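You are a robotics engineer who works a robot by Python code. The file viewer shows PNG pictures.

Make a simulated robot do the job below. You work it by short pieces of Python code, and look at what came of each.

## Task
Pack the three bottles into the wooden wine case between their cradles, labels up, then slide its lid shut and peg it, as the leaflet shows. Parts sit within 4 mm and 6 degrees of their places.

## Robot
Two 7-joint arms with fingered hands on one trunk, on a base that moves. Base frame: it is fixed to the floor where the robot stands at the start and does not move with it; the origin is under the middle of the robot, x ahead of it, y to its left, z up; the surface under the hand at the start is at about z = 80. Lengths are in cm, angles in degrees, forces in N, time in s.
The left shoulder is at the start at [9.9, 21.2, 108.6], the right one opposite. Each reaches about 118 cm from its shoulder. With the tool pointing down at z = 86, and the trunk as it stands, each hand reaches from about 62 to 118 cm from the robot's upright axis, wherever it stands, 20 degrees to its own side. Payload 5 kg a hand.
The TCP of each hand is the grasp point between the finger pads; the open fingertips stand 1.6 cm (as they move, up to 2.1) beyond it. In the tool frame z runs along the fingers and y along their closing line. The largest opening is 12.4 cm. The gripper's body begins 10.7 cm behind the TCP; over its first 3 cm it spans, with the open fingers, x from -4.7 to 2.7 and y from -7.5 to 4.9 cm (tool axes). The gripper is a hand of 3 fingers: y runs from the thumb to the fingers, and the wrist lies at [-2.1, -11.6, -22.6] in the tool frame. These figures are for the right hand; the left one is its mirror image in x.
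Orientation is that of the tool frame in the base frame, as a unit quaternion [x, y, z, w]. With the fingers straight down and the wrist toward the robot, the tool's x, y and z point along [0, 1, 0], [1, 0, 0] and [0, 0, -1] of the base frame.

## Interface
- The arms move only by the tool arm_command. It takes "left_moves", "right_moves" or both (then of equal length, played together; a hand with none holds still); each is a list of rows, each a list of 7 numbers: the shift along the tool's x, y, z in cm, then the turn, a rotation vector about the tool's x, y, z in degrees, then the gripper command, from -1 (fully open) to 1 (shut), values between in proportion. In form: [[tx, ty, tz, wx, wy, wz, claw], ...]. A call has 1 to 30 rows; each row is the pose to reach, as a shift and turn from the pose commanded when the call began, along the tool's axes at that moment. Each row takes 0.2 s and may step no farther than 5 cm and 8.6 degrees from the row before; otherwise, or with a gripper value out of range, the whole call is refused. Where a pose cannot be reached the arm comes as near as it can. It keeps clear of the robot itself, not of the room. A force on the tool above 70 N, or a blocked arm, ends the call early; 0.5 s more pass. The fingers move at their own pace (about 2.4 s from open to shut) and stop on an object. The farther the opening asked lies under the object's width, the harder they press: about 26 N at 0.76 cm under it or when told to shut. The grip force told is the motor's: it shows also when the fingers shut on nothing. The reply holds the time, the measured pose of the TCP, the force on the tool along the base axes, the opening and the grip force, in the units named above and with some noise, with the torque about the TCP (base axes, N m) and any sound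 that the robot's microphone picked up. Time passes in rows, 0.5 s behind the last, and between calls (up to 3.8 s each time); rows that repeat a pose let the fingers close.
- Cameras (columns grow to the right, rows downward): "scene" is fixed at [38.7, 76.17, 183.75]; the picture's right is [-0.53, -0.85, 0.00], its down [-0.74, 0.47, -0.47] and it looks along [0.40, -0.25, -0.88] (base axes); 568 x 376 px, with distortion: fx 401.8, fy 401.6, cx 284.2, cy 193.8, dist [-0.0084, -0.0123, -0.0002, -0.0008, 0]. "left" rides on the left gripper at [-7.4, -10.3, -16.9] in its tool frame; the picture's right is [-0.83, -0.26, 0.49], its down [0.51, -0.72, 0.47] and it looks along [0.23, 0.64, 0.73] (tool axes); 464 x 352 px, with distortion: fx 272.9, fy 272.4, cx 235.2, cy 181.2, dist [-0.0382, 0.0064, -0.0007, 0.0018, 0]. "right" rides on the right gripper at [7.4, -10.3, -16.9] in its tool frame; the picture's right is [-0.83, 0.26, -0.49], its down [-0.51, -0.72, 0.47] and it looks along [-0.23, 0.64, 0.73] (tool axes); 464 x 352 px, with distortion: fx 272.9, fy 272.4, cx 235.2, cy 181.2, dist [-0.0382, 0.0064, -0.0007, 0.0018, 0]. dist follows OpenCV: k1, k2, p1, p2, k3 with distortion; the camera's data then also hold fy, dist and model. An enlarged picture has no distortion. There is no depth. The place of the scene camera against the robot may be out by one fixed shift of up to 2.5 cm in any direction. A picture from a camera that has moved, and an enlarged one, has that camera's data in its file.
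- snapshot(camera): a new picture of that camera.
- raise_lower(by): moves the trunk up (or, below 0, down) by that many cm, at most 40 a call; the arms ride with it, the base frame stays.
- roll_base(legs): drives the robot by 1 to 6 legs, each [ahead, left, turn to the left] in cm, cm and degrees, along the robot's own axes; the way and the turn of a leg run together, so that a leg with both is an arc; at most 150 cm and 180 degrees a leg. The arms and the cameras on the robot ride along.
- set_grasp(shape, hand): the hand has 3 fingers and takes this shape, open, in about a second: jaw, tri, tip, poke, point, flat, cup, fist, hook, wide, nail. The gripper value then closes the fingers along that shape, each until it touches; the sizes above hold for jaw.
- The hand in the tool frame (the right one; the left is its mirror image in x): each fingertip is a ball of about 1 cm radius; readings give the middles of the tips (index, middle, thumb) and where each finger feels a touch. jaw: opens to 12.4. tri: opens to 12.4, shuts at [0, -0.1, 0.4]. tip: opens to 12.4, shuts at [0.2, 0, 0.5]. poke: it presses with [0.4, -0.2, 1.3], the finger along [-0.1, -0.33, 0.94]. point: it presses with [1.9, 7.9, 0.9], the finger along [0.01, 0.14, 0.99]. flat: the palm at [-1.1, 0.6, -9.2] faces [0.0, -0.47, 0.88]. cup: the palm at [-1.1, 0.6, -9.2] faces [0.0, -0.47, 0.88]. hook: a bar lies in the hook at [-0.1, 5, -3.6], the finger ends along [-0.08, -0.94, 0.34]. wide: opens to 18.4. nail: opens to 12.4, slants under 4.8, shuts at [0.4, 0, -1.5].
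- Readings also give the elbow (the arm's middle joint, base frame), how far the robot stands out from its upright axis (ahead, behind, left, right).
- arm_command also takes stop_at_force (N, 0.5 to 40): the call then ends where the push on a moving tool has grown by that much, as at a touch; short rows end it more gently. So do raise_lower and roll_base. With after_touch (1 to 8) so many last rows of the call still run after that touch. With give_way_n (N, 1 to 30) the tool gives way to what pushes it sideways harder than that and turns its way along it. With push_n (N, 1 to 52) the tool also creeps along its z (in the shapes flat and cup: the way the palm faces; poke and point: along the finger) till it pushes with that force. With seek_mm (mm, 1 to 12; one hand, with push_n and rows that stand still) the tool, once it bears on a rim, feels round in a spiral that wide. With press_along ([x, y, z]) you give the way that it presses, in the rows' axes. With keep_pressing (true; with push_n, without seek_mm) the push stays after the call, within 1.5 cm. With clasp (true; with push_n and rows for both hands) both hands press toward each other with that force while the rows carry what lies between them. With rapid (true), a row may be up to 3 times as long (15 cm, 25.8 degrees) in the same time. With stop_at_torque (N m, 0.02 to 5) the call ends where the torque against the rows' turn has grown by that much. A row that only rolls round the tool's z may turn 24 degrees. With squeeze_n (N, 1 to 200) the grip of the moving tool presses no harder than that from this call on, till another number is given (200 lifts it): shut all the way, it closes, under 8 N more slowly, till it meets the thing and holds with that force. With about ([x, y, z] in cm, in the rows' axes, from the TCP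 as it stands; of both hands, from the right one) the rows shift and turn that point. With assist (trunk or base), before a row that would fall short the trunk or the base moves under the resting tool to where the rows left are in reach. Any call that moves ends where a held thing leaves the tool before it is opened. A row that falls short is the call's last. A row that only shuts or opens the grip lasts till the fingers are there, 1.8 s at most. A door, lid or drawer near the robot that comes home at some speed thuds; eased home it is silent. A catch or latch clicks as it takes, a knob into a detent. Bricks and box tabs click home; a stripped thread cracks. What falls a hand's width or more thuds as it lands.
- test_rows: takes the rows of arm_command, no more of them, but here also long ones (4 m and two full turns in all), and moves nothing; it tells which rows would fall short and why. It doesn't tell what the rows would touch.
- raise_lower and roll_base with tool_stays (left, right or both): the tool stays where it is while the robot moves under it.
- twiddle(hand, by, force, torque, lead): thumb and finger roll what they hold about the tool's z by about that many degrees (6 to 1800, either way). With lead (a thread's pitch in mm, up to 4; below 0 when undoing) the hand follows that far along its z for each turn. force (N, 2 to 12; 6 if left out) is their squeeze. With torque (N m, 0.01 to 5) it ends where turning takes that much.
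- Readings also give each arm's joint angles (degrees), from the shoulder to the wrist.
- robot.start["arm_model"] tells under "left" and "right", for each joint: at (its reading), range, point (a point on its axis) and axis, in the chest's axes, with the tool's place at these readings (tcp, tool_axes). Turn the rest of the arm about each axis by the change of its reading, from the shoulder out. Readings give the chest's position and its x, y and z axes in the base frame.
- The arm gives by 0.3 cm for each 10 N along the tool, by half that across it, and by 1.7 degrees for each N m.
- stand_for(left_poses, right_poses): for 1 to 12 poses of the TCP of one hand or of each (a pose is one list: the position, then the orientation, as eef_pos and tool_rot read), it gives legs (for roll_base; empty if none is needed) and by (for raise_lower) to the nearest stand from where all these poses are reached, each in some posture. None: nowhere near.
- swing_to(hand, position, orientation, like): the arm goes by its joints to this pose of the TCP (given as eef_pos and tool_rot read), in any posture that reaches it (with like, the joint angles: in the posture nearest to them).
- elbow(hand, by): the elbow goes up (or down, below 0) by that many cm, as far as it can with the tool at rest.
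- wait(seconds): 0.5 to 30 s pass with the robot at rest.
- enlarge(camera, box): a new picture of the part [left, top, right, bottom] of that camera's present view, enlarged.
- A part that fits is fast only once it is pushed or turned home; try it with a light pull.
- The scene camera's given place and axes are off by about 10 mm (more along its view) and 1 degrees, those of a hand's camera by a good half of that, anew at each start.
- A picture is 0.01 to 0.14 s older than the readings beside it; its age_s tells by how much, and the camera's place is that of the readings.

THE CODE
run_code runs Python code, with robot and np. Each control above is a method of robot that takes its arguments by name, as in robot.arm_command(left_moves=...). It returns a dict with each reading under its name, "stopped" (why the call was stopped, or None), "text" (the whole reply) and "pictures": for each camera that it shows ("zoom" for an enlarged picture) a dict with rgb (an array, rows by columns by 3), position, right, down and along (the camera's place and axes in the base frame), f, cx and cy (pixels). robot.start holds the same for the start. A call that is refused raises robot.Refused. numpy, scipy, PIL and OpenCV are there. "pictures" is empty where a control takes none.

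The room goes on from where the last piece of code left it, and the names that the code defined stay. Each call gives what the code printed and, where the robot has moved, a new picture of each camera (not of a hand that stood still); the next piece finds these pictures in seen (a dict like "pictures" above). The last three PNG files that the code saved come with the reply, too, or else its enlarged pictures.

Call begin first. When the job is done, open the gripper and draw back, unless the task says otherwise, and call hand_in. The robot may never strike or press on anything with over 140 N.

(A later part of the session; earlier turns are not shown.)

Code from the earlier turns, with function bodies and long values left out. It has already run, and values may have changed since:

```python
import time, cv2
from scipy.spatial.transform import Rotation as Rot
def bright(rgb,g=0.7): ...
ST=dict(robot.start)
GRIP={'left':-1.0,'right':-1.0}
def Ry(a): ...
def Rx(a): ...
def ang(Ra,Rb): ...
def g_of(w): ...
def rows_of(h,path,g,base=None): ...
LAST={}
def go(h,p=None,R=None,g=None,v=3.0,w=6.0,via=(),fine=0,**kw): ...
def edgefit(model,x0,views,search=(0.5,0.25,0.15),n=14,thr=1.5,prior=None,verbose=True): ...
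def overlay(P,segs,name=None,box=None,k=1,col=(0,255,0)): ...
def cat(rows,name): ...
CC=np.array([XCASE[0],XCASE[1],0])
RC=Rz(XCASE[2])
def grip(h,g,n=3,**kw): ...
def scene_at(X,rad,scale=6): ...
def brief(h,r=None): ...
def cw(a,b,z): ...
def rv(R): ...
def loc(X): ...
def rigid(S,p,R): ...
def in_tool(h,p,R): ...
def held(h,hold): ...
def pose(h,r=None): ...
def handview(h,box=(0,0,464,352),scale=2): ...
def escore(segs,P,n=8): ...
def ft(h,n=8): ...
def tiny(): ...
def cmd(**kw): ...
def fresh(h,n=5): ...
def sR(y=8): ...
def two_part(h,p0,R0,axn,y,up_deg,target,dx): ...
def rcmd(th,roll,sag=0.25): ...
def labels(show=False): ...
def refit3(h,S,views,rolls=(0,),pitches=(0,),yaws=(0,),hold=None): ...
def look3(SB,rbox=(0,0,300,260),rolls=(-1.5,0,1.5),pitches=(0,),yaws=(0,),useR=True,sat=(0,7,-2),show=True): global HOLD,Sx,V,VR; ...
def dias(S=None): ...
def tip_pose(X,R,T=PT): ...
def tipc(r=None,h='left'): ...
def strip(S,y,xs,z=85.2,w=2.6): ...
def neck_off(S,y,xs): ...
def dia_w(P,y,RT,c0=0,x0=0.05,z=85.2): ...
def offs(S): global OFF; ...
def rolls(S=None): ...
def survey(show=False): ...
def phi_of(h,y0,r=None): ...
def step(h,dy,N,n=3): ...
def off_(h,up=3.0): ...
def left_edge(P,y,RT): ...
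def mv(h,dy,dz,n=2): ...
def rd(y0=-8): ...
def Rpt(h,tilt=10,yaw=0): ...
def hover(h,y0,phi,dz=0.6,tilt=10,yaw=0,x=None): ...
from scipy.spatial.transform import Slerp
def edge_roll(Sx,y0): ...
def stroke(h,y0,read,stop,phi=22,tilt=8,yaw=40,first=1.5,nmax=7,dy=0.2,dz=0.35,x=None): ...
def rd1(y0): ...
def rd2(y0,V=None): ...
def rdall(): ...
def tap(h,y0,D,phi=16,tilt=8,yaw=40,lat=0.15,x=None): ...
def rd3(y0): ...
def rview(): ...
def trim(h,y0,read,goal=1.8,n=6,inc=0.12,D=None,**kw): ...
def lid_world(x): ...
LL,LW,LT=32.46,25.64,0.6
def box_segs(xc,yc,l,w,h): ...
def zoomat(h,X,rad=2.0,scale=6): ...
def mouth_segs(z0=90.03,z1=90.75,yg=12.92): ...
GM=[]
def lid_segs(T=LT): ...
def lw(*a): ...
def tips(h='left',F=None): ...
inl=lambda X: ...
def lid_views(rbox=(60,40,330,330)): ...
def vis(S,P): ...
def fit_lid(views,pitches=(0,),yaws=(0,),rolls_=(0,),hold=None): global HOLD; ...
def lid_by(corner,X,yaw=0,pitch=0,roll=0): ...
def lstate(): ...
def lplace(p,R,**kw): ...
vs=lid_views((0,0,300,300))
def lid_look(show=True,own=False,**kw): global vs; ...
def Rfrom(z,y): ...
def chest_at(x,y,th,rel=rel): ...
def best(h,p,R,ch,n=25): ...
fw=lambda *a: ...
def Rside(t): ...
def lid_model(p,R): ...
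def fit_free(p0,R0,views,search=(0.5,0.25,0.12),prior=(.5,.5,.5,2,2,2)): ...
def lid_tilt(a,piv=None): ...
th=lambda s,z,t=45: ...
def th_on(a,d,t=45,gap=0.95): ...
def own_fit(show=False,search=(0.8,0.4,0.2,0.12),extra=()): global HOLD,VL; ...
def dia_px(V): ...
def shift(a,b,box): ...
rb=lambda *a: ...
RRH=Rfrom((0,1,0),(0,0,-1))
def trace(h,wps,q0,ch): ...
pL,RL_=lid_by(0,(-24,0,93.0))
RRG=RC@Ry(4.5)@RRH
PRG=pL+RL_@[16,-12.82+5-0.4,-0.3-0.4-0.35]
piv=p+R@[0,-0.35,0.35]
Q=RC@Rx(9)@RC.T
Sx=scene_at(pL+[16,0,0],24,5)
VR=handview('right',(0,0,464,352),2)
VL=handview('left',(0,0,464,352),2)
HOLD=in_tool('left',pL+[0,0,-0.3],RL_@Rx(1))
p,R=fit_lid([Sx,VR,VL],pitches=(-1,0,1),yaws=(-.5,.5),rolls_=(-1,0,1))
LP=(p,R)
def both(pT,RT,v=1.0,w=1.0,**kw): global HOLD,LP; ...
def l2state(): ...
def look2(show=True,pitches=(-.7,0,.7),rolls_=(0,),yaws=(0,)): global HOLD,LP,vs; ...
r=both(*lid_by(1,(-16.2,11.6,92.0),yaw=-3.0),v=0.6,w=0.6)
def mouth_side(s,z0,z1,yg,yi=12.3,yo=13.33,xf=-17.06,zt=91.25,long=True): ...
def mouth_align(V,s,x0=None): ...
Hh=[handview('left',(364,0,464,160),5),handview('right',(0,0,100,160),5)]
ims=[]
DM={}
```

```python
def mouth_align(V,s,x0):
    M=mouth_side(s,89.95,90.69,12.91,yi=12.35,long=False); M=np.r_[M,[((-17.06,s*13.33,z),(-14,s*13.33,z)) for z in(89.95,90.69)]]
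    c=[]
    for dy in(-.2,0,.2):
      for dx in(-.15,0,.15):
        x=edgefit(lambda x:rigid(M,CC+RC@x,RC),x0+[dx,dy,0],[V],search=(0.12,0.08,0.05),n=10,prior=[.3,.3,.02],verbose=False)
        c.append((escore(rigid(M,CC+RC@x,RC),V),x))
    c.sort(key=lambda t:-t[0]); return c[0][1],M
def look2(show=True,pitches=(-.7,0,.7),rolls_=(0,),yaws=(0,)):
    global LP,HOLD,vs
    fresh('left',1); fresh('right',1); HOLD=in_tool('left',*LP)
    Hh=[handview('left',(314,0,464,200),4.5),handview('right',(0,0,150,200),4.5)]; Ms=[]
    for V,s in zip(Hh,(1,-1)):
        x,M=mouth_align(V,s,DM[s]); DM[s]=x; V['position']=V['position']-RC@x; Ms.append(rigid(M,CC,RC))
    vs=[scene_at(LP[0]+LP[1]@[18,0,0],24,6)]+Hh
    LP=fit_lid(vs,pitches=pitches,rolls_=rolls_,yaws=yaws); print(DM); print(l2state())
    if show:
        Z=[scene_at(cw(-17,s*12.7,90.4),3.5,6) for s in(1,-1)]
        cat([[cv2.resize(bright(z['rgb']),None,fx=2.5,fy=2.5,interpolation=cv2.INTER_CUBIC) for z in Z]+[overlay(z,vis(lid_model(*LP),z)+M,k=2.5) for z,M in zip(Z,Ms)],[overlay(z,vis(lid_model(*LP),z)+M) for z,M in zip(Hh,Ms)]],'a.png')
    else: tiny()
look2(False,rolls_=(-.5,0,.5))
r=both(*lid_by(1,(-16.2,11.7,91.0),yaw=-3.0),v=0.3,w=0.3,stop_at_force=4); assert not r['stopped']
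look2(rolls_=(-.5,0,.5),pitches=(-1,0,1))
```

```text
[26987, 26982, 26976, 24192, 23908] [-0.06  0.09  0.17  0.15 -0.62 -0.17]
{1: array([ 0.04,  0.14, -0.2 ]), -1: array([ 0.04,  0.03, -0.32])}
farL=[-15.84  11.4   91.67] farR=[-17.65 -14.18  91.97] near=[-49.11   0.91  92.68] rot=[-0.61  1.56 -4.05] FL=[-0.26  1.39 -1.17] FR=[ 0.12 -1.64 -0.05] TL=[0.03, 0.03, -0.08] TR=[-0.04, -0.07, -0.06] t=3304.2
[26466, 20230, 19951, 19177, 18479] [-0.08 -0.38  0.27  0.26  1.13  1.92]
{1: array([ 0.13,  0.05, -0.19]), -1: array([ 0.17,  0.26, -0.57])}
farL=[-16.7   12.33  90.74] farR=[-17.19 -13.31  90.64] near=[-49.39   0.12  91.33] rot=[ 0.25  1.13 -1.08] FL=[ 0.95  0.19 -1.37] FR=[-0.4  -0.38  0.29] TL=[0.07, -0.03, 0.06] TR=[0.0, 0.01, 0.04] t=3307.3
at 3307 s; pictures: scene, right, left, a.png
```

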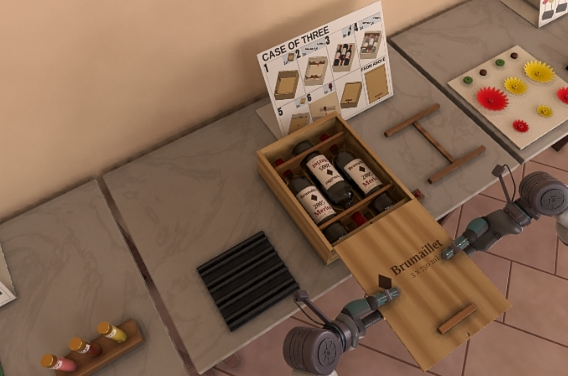

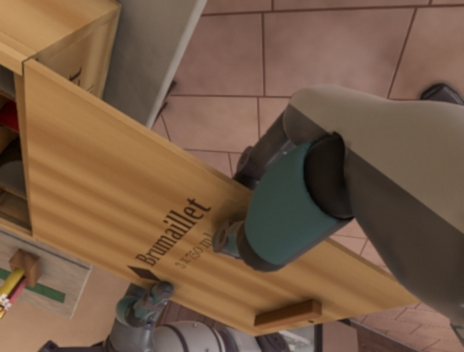

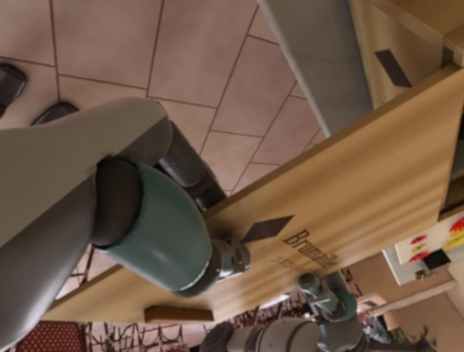

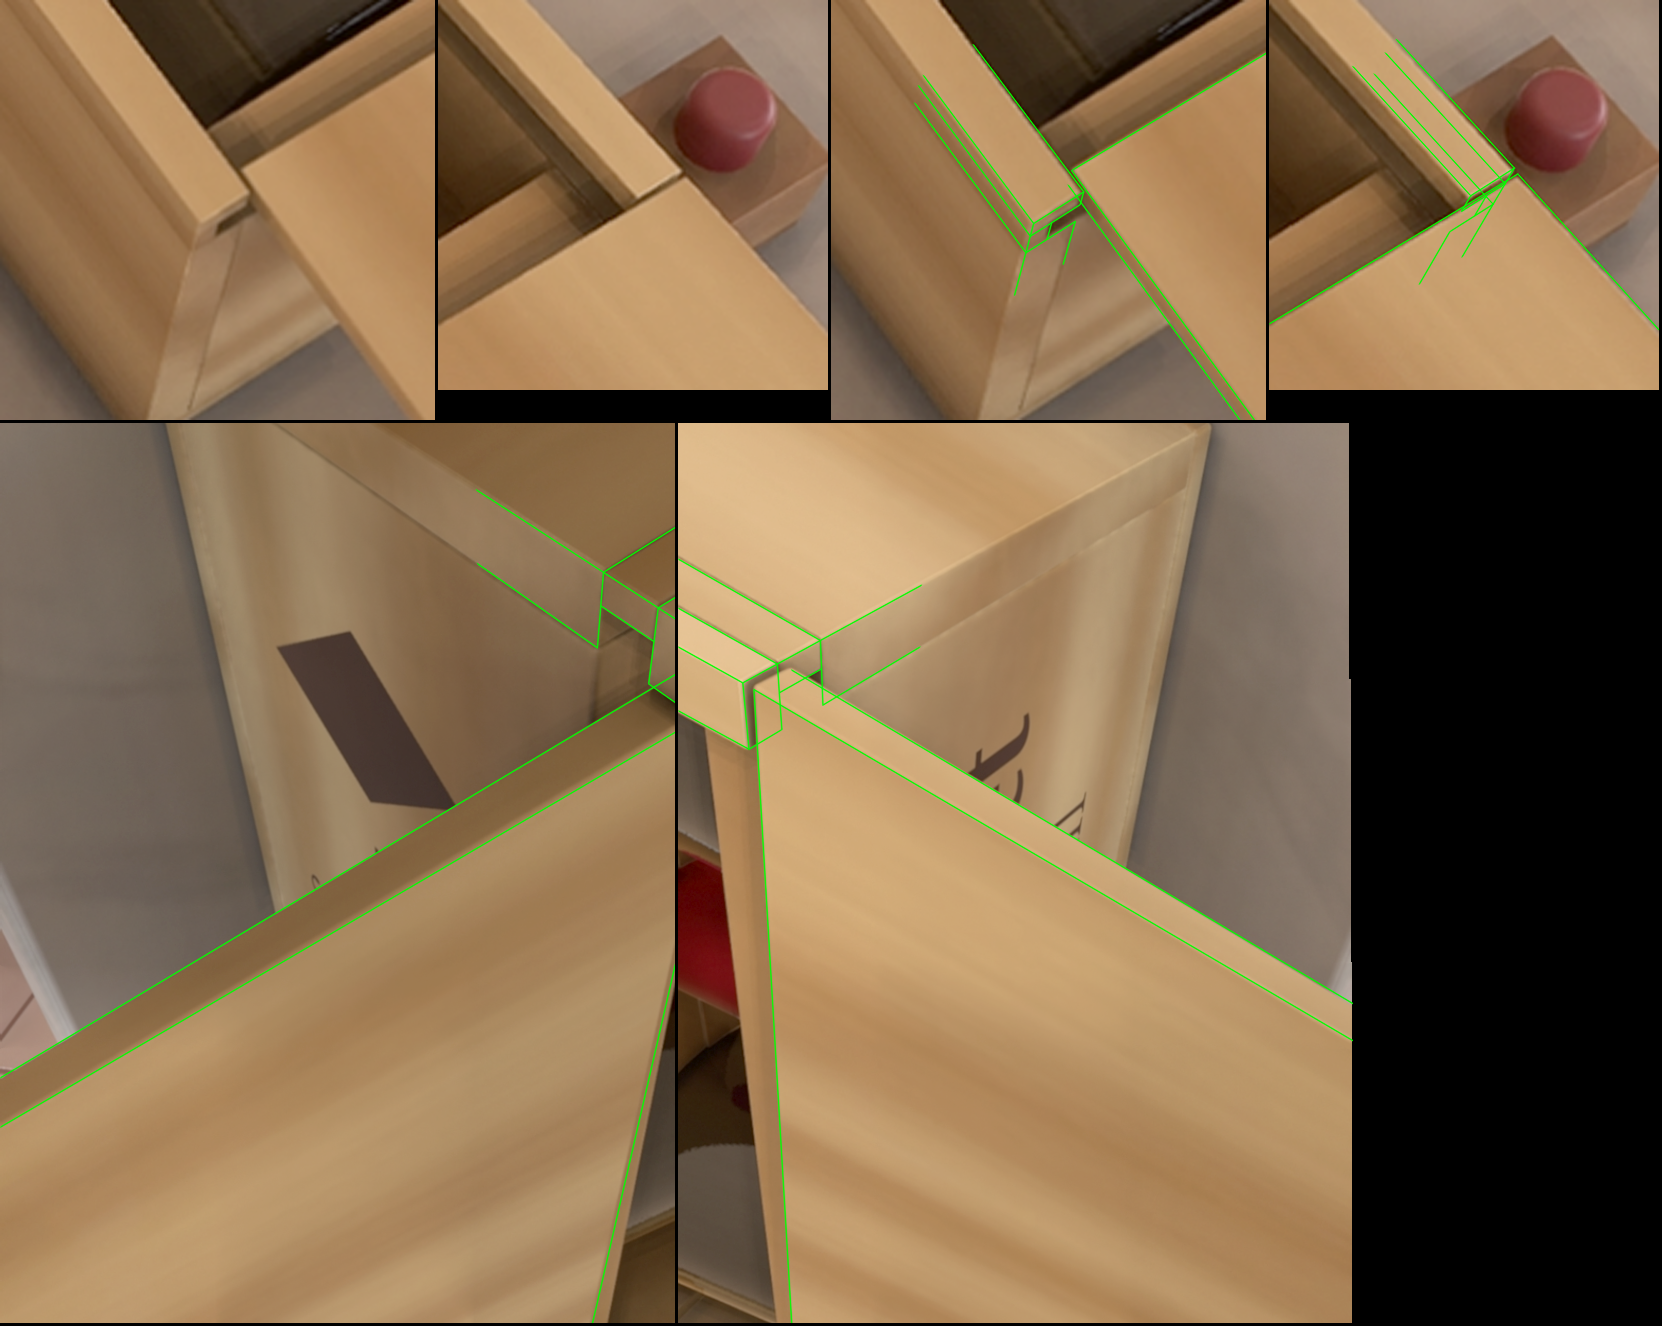

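```python
def mouth_align(V,s,x0):
    M=mouth_side(s,89.95,90.69,12.91,yi=12.35,long=False); M=np.r_[M,[((-17.06,s*13.33,z),(-14,s*13.33,z)) for z in(89.95,90.69)]]
    d=loc(V['position'])-[-17.06,s*12.8,90.5]; d/=np.linalg.norm(d); e1=np.cross(d,[0,0,1.]); e1/=np.linalg.norm(e1); e2=np.cross(d,e1); B=np.c_[e1,e2]
    c=[]; u0=B.T@x0
    for a in(-.17,0,.17):
      for b in(-.17,0,.17):
        x=edgefit(lambda x:rigid(M,CC+RC@(B@x),RC),u0+[a,b],[V],search=(0.12,0.08,0.05),n=10,prior=[.3,.3],verbose=False)
        c.append((escore(rigid(M,CC+RC@(B@x),RC),V),B@x))
    c.sort(key=lambda t:-t[0]); return c[0][1],M
r=both(*lid_by(1,(-16.3,11.95,90.6),yaw=-2.3,pitch=0.4),v=0.15,w=0.2,stop_at_force=4); assert not r['stopped']
look2(rolls_=(0,),pitches=(-.7,0,.7),yaws=(-1,0,1))
```

```text
[27117, 27105, 27097, 27070, 27015] [-0.07  0.26  0.09  0.42 -0.05 -0.75]
{1: array([ 0.07,  0.18, -0.19]), -1: array([-0.04, -0.06, -0.09])}
farL=[-16.21  11.82  90.8 ] farR=[-17.58 -13.78  90.61] near=[-49.31   0.74  90.91] rot=[ 0.43  0.36 -3.05] FL=[-0.08  1.24 -1.33] FR=[-0.5  -1.47  0.03] TL=[0.04, 0.0, 0.05] TR=[-0.03, 0.0, 0.01] t=3310.6
at 3311 s; pictures: scene, right, left, a.png
```

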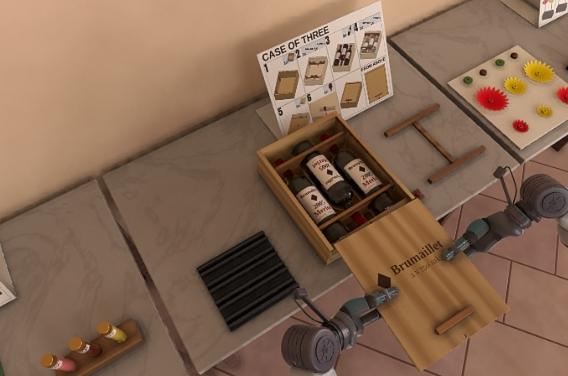

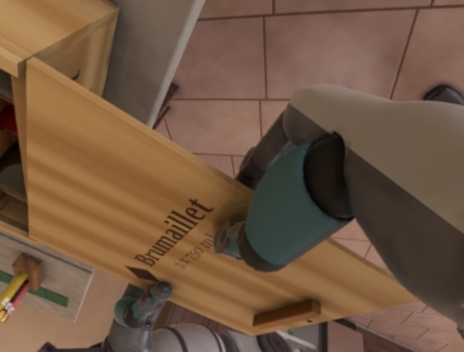

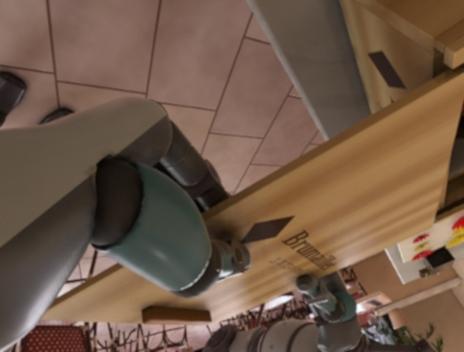

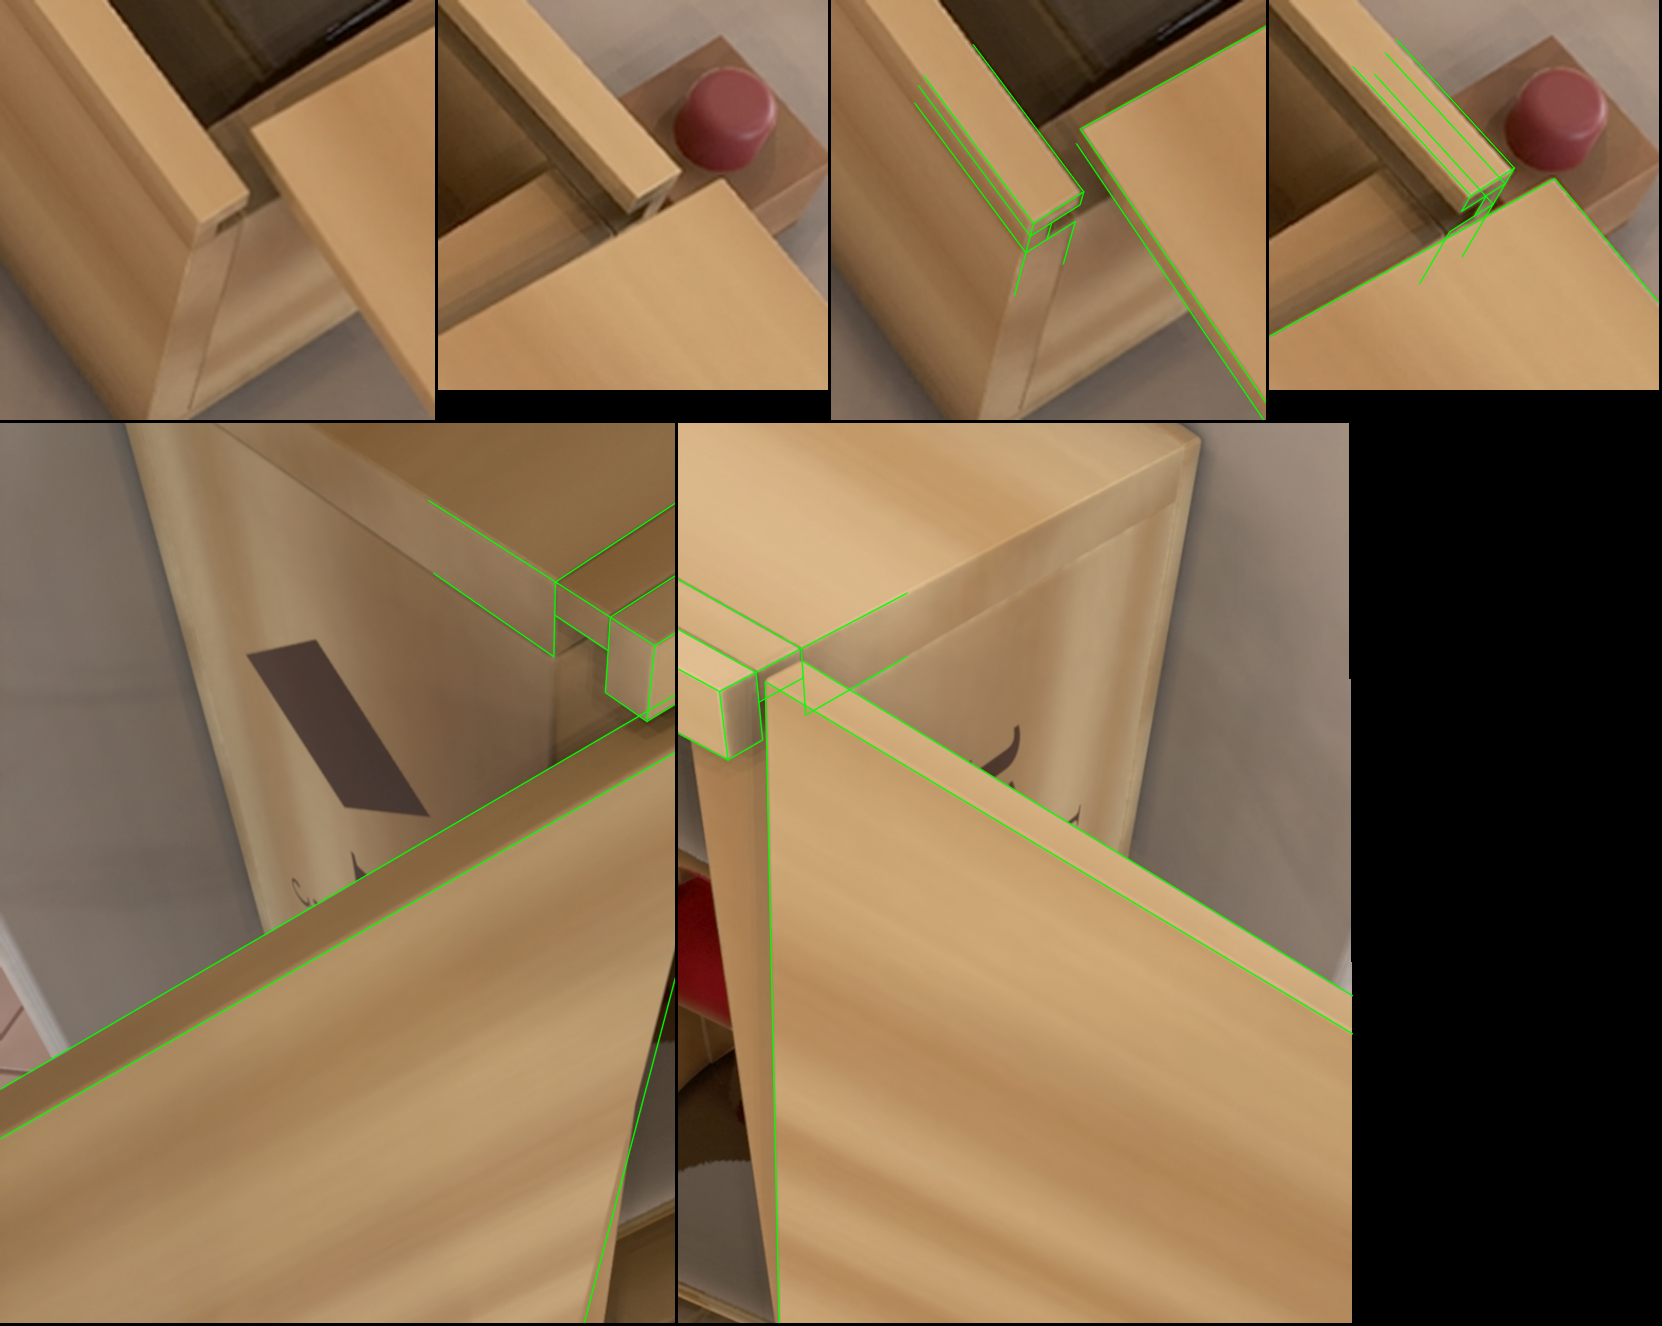

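```python
r=both(*lid_by(1,(-16.2,11.85,89.8),yaw=-3.05,pitch=0.4,roll=-0.05),v=0.15,w=0.2,stop_at_force=4); assert not r['stopped']
look2(rolls_=(-.4,.4),pitches=(-.7,0,.7),yaws=(-.7,0,.7))
```

```text
[26556, 26548, 26545, 26542, 26542] [-0.   -0.03 -0.17  0.26 -0.65 -0.15]
{1: array([ 0.09,  0.19, -0.21]), -1: array([ 0.01, -0.11, -0.12])}
farL=[-16.17  11.74  90.03] farR=[-17.6  -13.86  89.92] near=[-49.29   0.75  89.84] rot=[ 0.23 -0.25 -3.2 ] FL=[ 0.28  1.91 -1.48] FR=[-0.16 -1.76 -0.1 ] TL=[0.04, 0.01, 0.0] TR=[-0.02, -0.03, -0.03] t=3313.4
at 3313 s; pictures: scene, right, left, a.png
```

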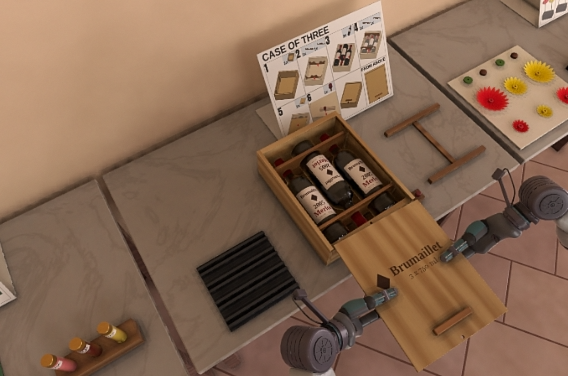

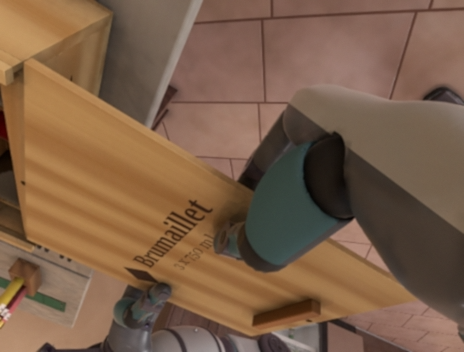

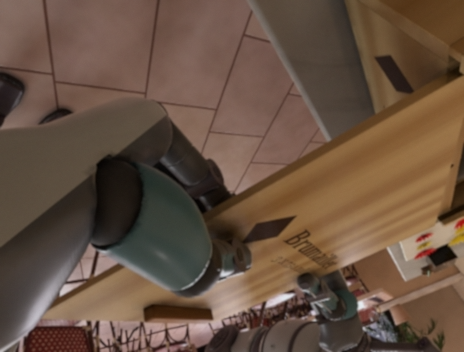

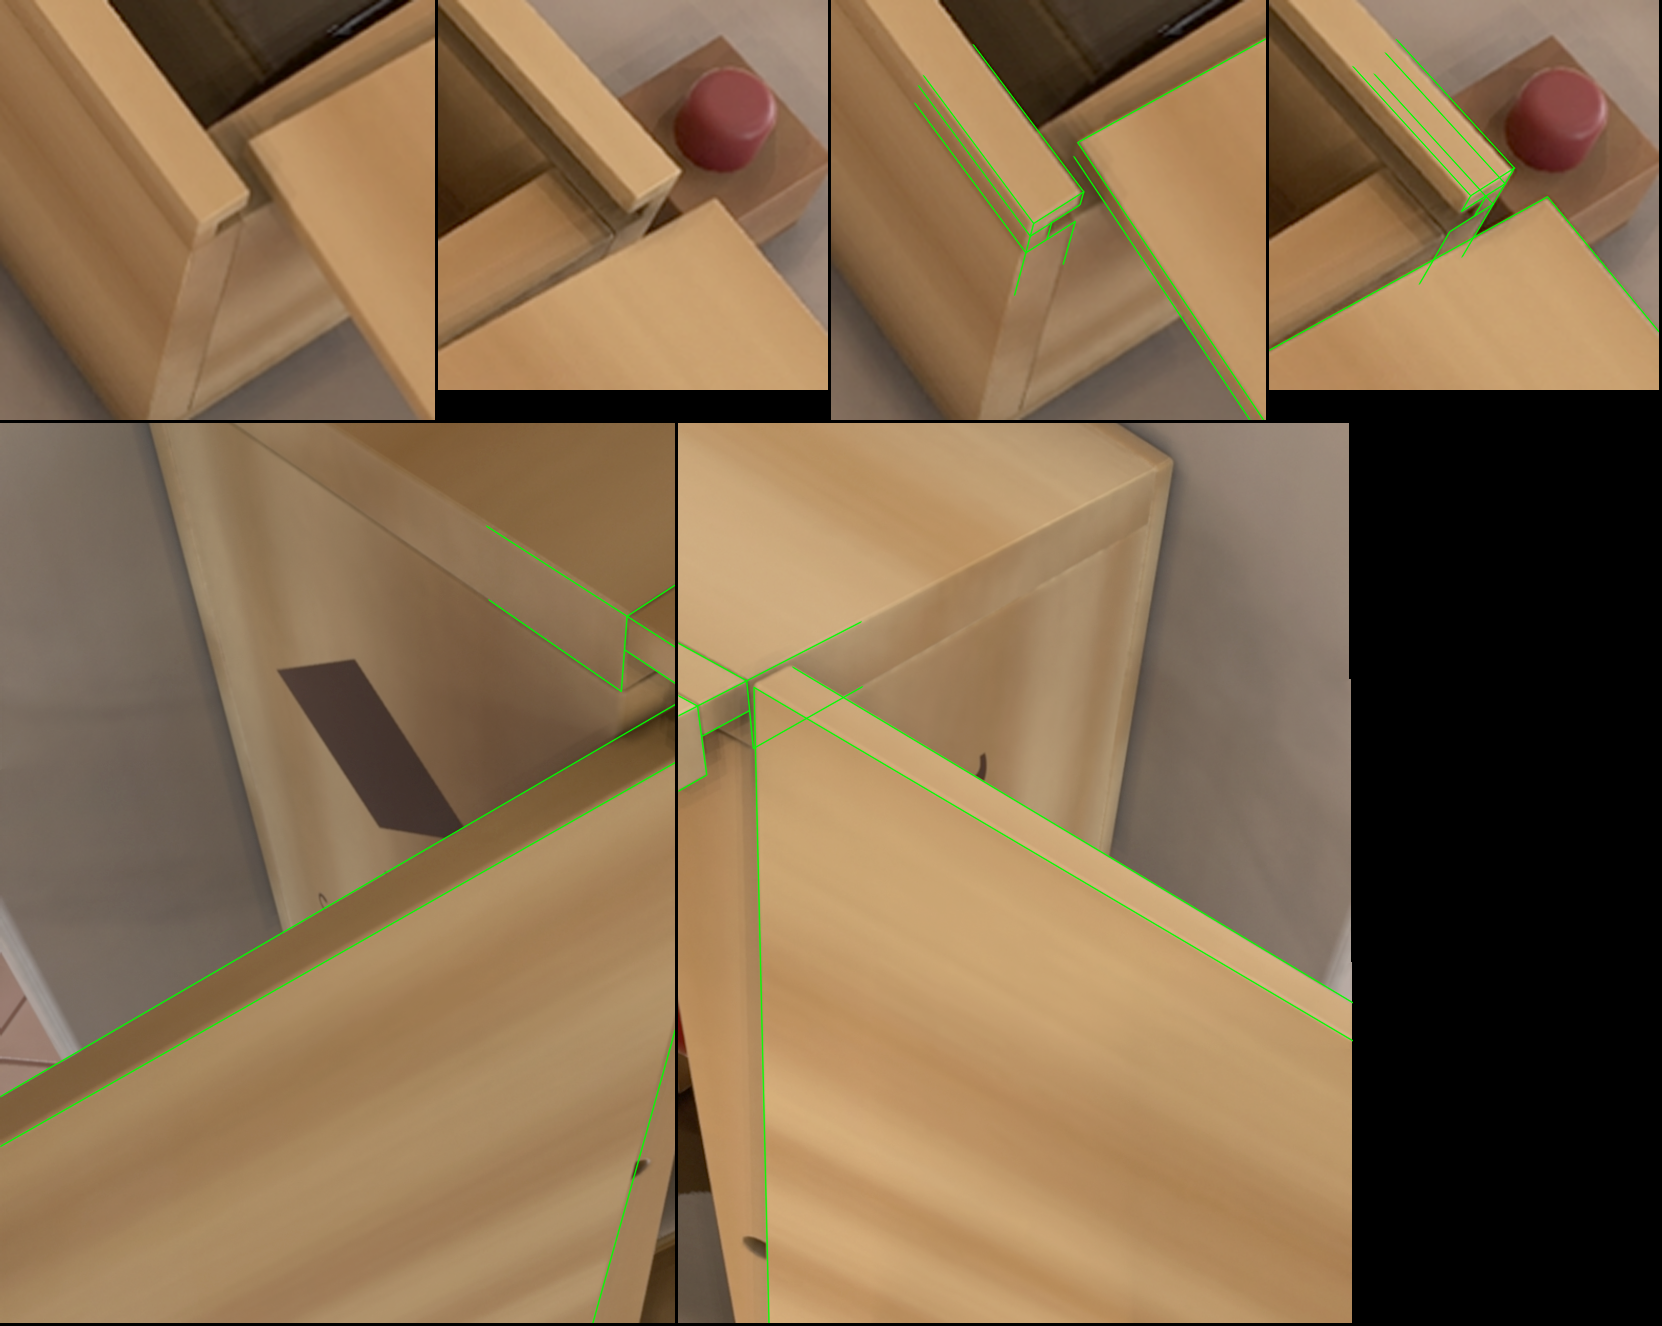

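```python
r=both(*lid_by(1,(-16.17,12.75,89.95),yaw=-3.0,pitch=-0.1,roll=-0.05),v=0.15,w=0.2,stop_at_force=4); assert not r['stopped']
look2(rolls_=(-.3,.3),pitches=(-.5,0,.5),yaws=(-.7,0,.7))
```

```text
[26920, 26917, 26914, 26914, 26911] [ 0.01  0.05 -0.15  0.04 -0.48 -0.53]
{1: array([ 0.15,  0.24, -0.29]), -1: array([-0.08, -0.02, -0.09])}
farL=[-16.05  12.53  90.06] farR=[-17.63 -13.06  90.05] near=[-49.24   1.73  89.73] rot=[-0.01 -0.58 -3.53] FL=[-0.35  0.62 -1.72] FR=[ 0.46 -1.18 -0.03] TL=[0.07, -0.02, -0.02] TR=[-0.02, -0.02, -0.05] t=3316.6
at 3317 s; pictures: scene, right, left, a.png
```

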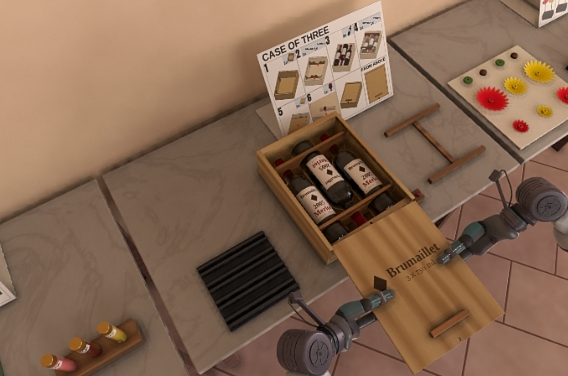

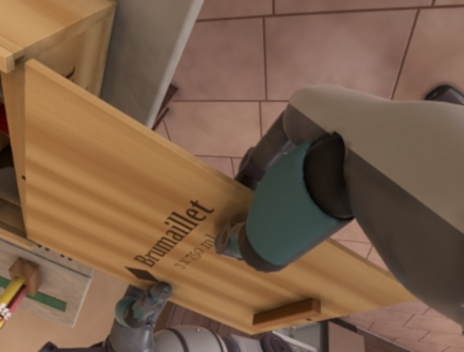

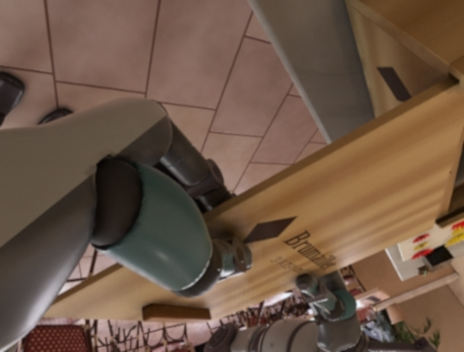

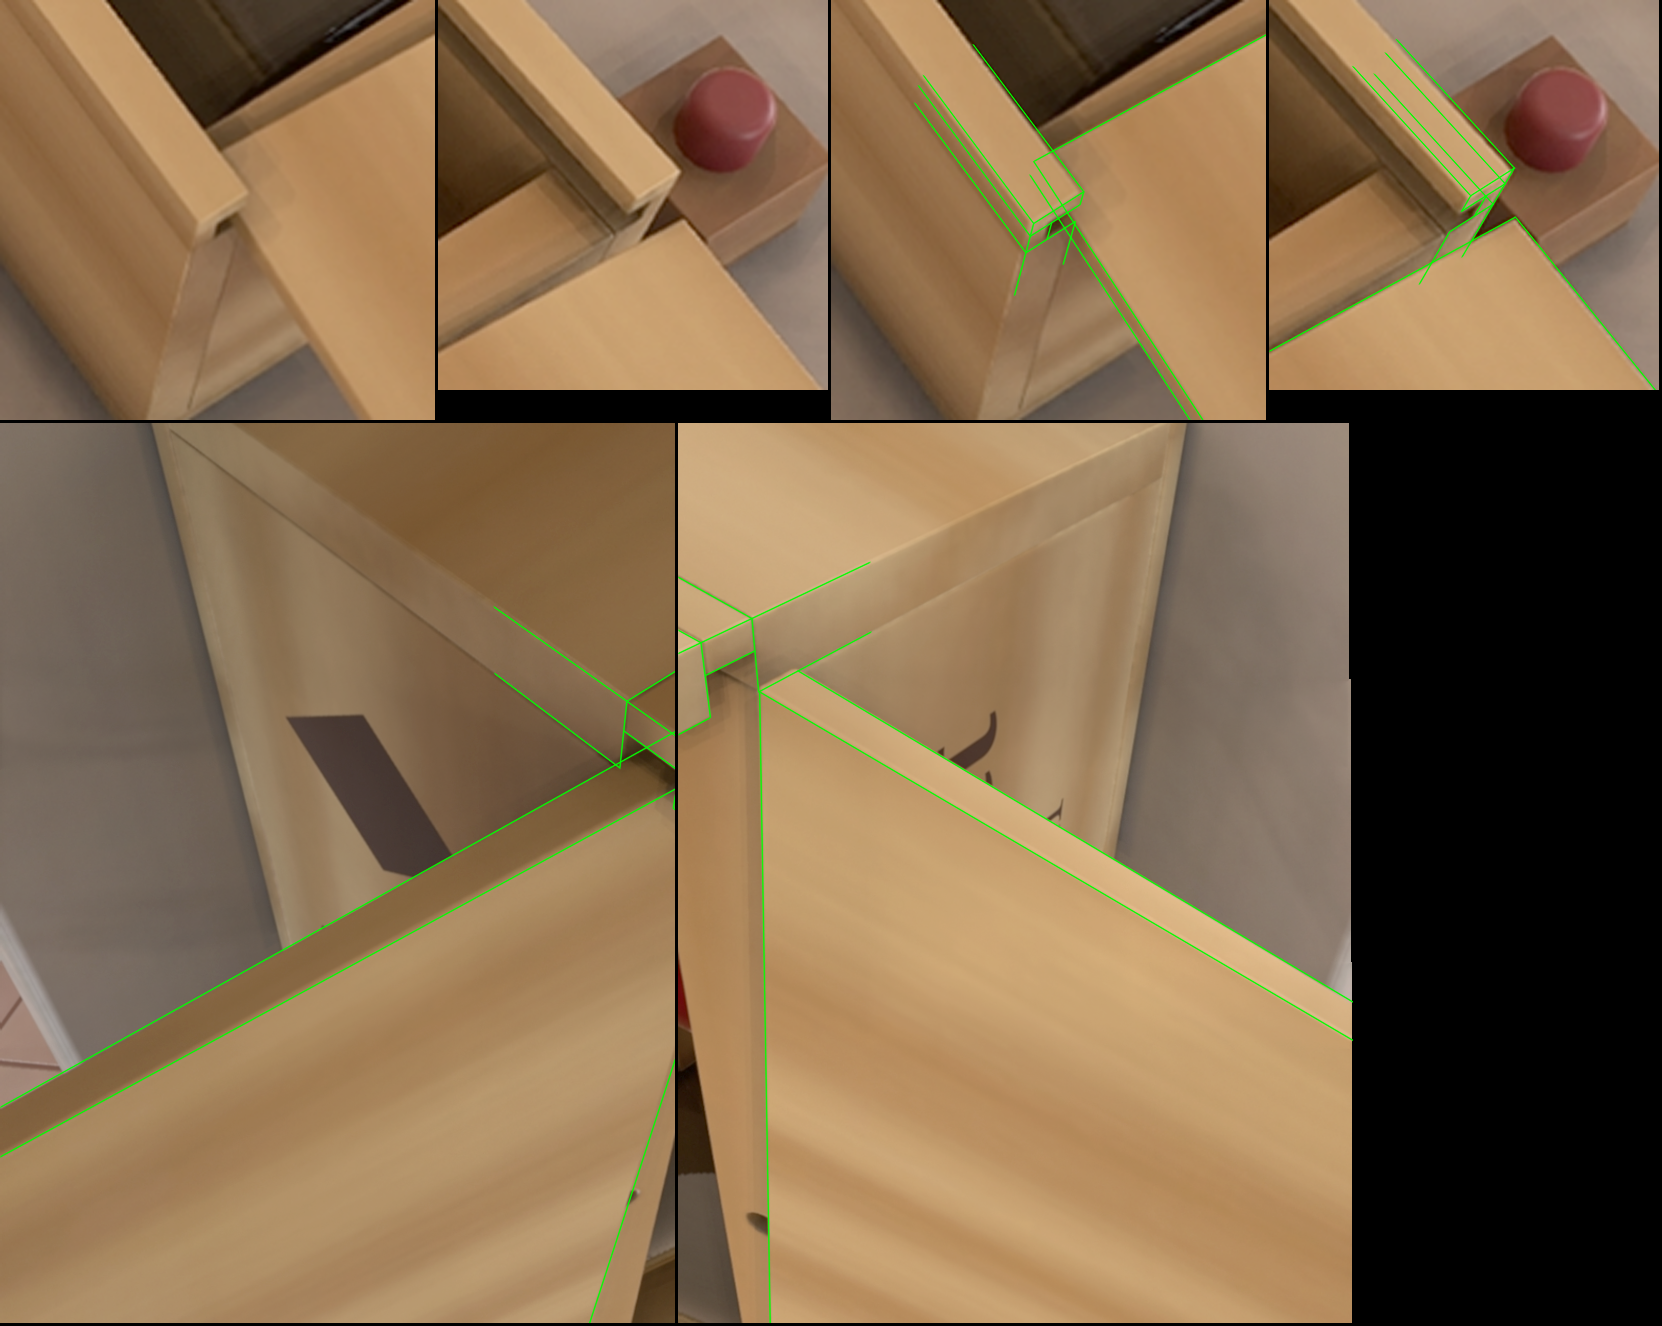

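```python
r=both(*lid_by(1,(-16.15,12.88,90.0),yaw=-2.8,pitch=-0.25,roll=0),v=0.1,w=0.15,stop_at_force=4); assert not r['stopped']
look2(False,rolls_=(0,),pitches=(-.4,.4),yaws=(-.7,0,.7))
c=[loc(LP[0]+LP[1]@[LL,s*LW/2,-LT]) for s in(1,-1)]
if c[1][1]>-12.88 or c[1][0]>-17.0:
    r=both(*lid_by(1,(-16.1,12.86,c[0][2]-0.03),yaw=-1.0,pitch=-0.1,roll=0),v=0.1,w=0.2,stop_at_force=3)
look2(rolls_=(0,),pitches=(-.4,.4),yaws=(-.7,0,.7))
```

```text
[26380, 26370, 26363, 26356, 26356] [-0.03 -0.1  -0.22 -0.51 -0.74  0.29]
{1: array([ 0.14,  0.2 , -0.21]), -1: array([-0.08, -0.1 , -0.16])}
farL=[-16.24  12.93  90.06] farR=[-17.36 -12.68  90.28] near=[-49.23   1.54  89.6 ] rot=[-0.51 -1.   -2.51] FL=[ 0.76  0.41 -0.95] FR=[-1.55 -2.08 -0.15] TL=[0.07, -0.06, 0.03] TR=[-0.06, 0.03, 0.02] t=3319.5
STOPPED stopped in row 6 (right hand): the force on the tool changed by as much as was asked; the commanded pose now lies on the row's line, as far along as the tool got
[26526, 26516, 26402, 26384, 26378] [ 0.03  0.08  0.01 -0.06 -0.3  -0.6 ]
{1: array([ 0.04,  0.2 , -0.31]), -1: array([-0.08, -0.05, -0.11])}
farL=[-16.11  12.92  90.05] farR=[-17.1  -12.7   90.28] near=[-49.04   1.36  89.75] rot=[-0.52 -0.72 -2.21] FL=[-0.08  0.32 -1.26] FR=[-1.65 -0.32 -0.24] TL=[0.03, -0.08, -0.02] TR=[-0.03, -0.02, -0.06] t=3322.2
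at 3322 s; pictures: scene, right, left, a.png
```

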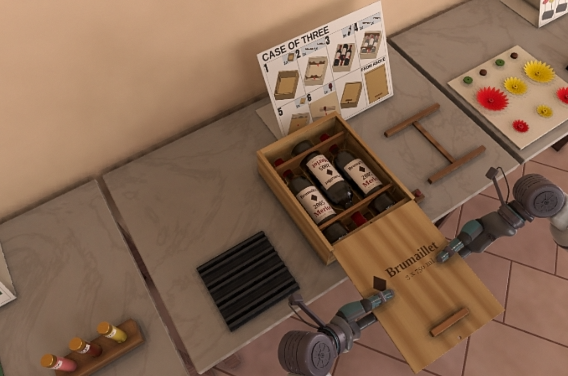

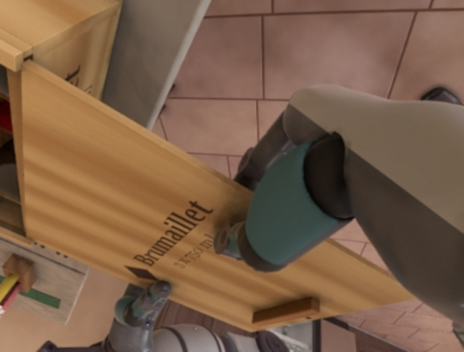

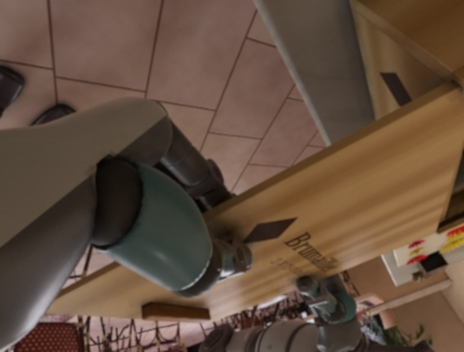

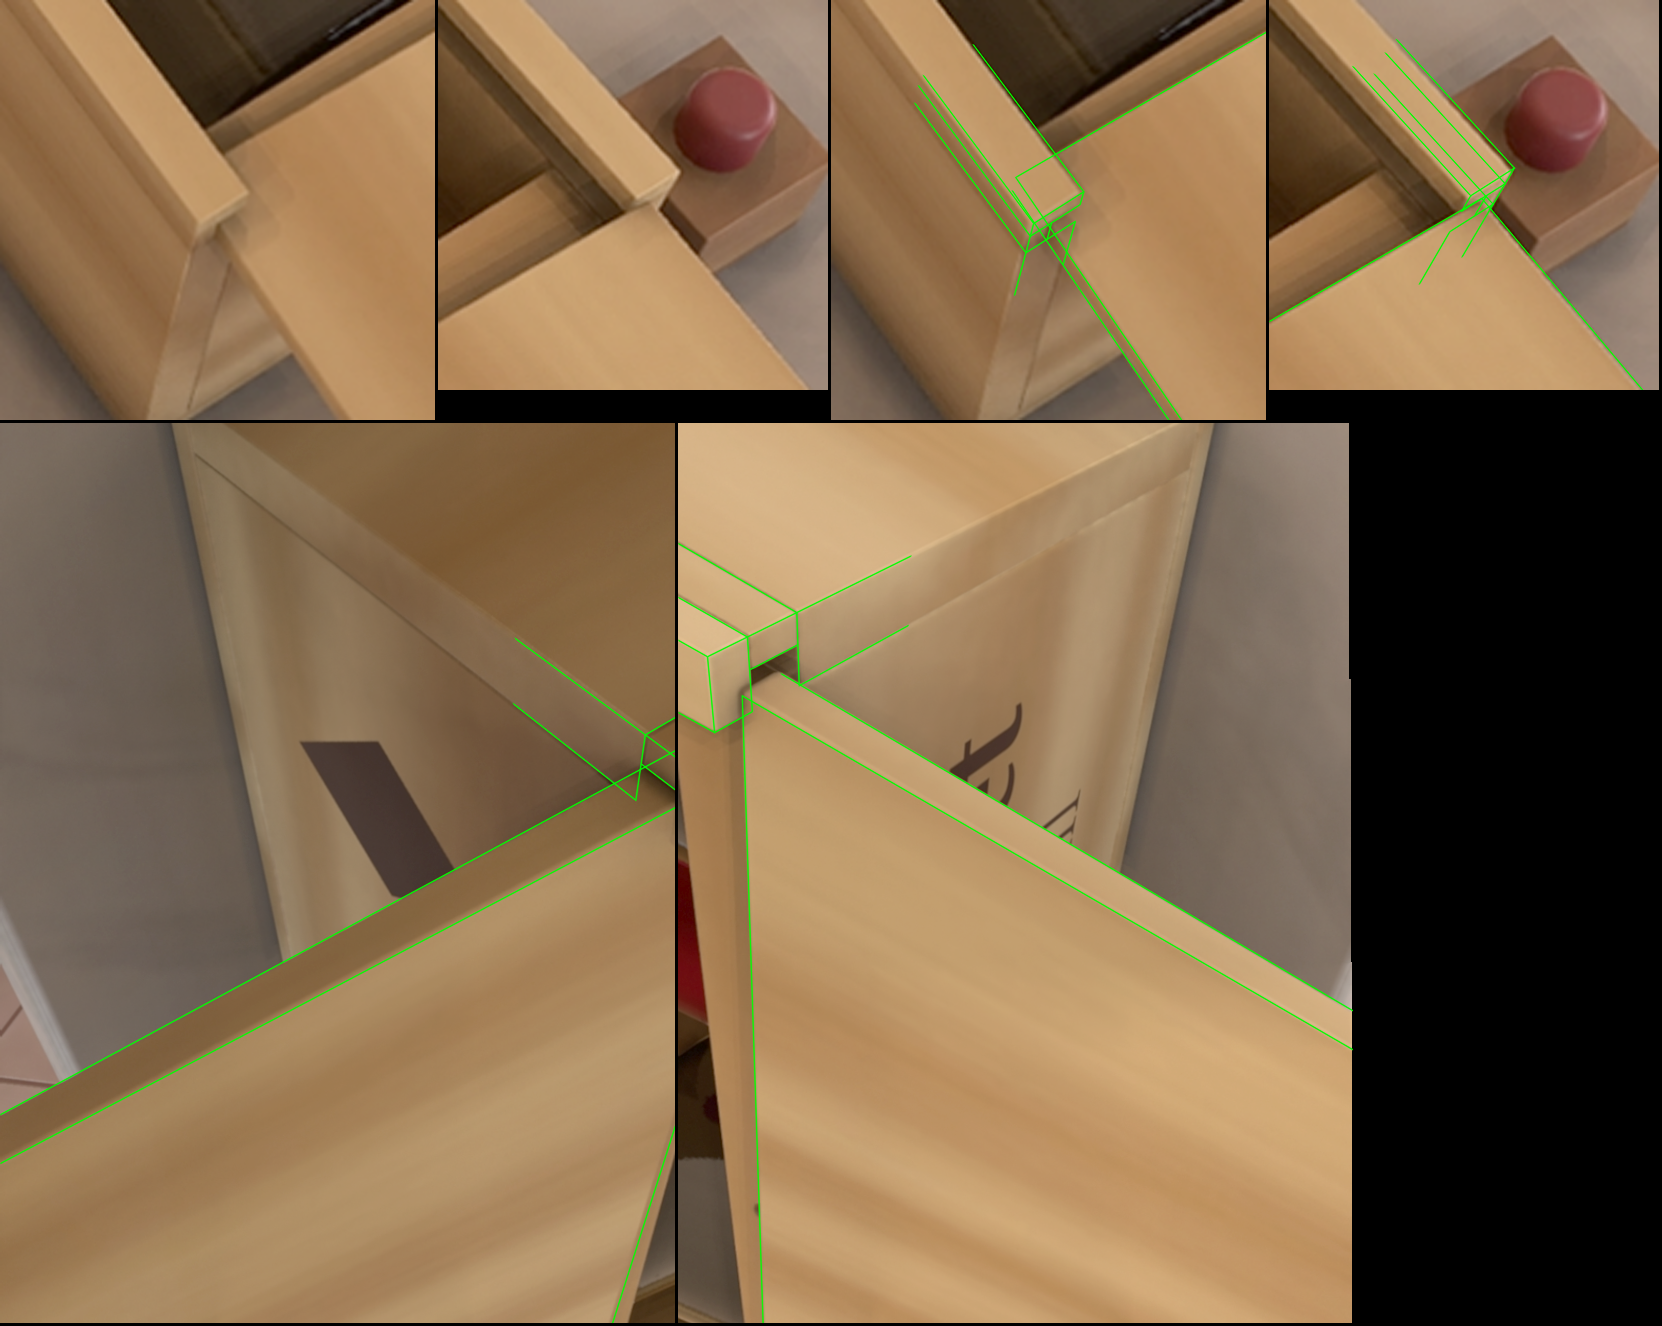

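```python
r=both(*lid_by(1,(-16.15,12.9,90.05),yaw=-2.55,pitch=-0.3,roll=-0.5),v=0.1,w=0.2)
r=both(*lid_by(1,(-16.15,12.9,90.03),yaw=-2.55,pitch=-0.1,roll=0.1),v=0.1,w=0.2,stop_at_force=4)
look2(False,rolls_=(-.3,.3),pitches=(-.4,.4),yaws=(-.5,.5))
c=[loc(LP[0]+LP[1]@[LL,s*LW/2,-LT]) for s in(1,-1)]
if abs(c[1][2]-90.02)<0.1:
    e=rv(RC.T@LP[1]); r=both(*lid_by(1,(-16.1,12.87,c[0][2]),yaw=-1.0,pitch=e[1],roll=e[0]),v=0.1,w=0.2,stop_at_force=3)
look2(rolls_=(0,),pitches=(-.4,.4),yaws=(-.7,0,.7))
```

```text
[22299, 22288, 22282, 22211, 22206] [ 0.02 -0.06 -0.02  0.23 -0.05  0.19]
{1: array([-0.56,  1.42, -2.94]), -1: array([-0.07, -0.04, -0.1 ])}
farL=[-16.17  12.94  90.09] farR=[-17.23 -12.68  89.94] near=[-49.13   1.47  89.93] rot=[ 0.33 -0.15 -2.36] FL=[-0.34  0.32 -1.58] FR=[0.3  0.   0.16] TL=[0.06, -0.06, -0.01] TR=[-0.06, -0.04, -0.02] t=3326.0
STOPPED stopped in row 2 (right hand): the force on the tool changed by as much as was asked; the commanded pose now lies on the row's line, as far along as the tool got
[22104, 22104, 22098, 22091, 16737] [-0.06  0.09  0.12 -0.03  0.21  0.  ]
{1: array([-0.65,  1.5 , -3.07]), -1: array([-0.12, -0.  , -0.1 ])}
farL=[-16.2   12.96  90.17] farR=[-17.15 -12.67  89.92] near=[-49.11   1.34  90.01] rot=[ 0.56 -0.08 -2.11] FL=[ 3.38 -0.19 -2.84] FR=[-2.08 -2.81  0.4 ] TL=[0.07, -0.01, 0.02] TR=[-0.01, 0.0, 0.0] t=3328.0
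at 3328 s; pictures: scene, right, left, a.png
```

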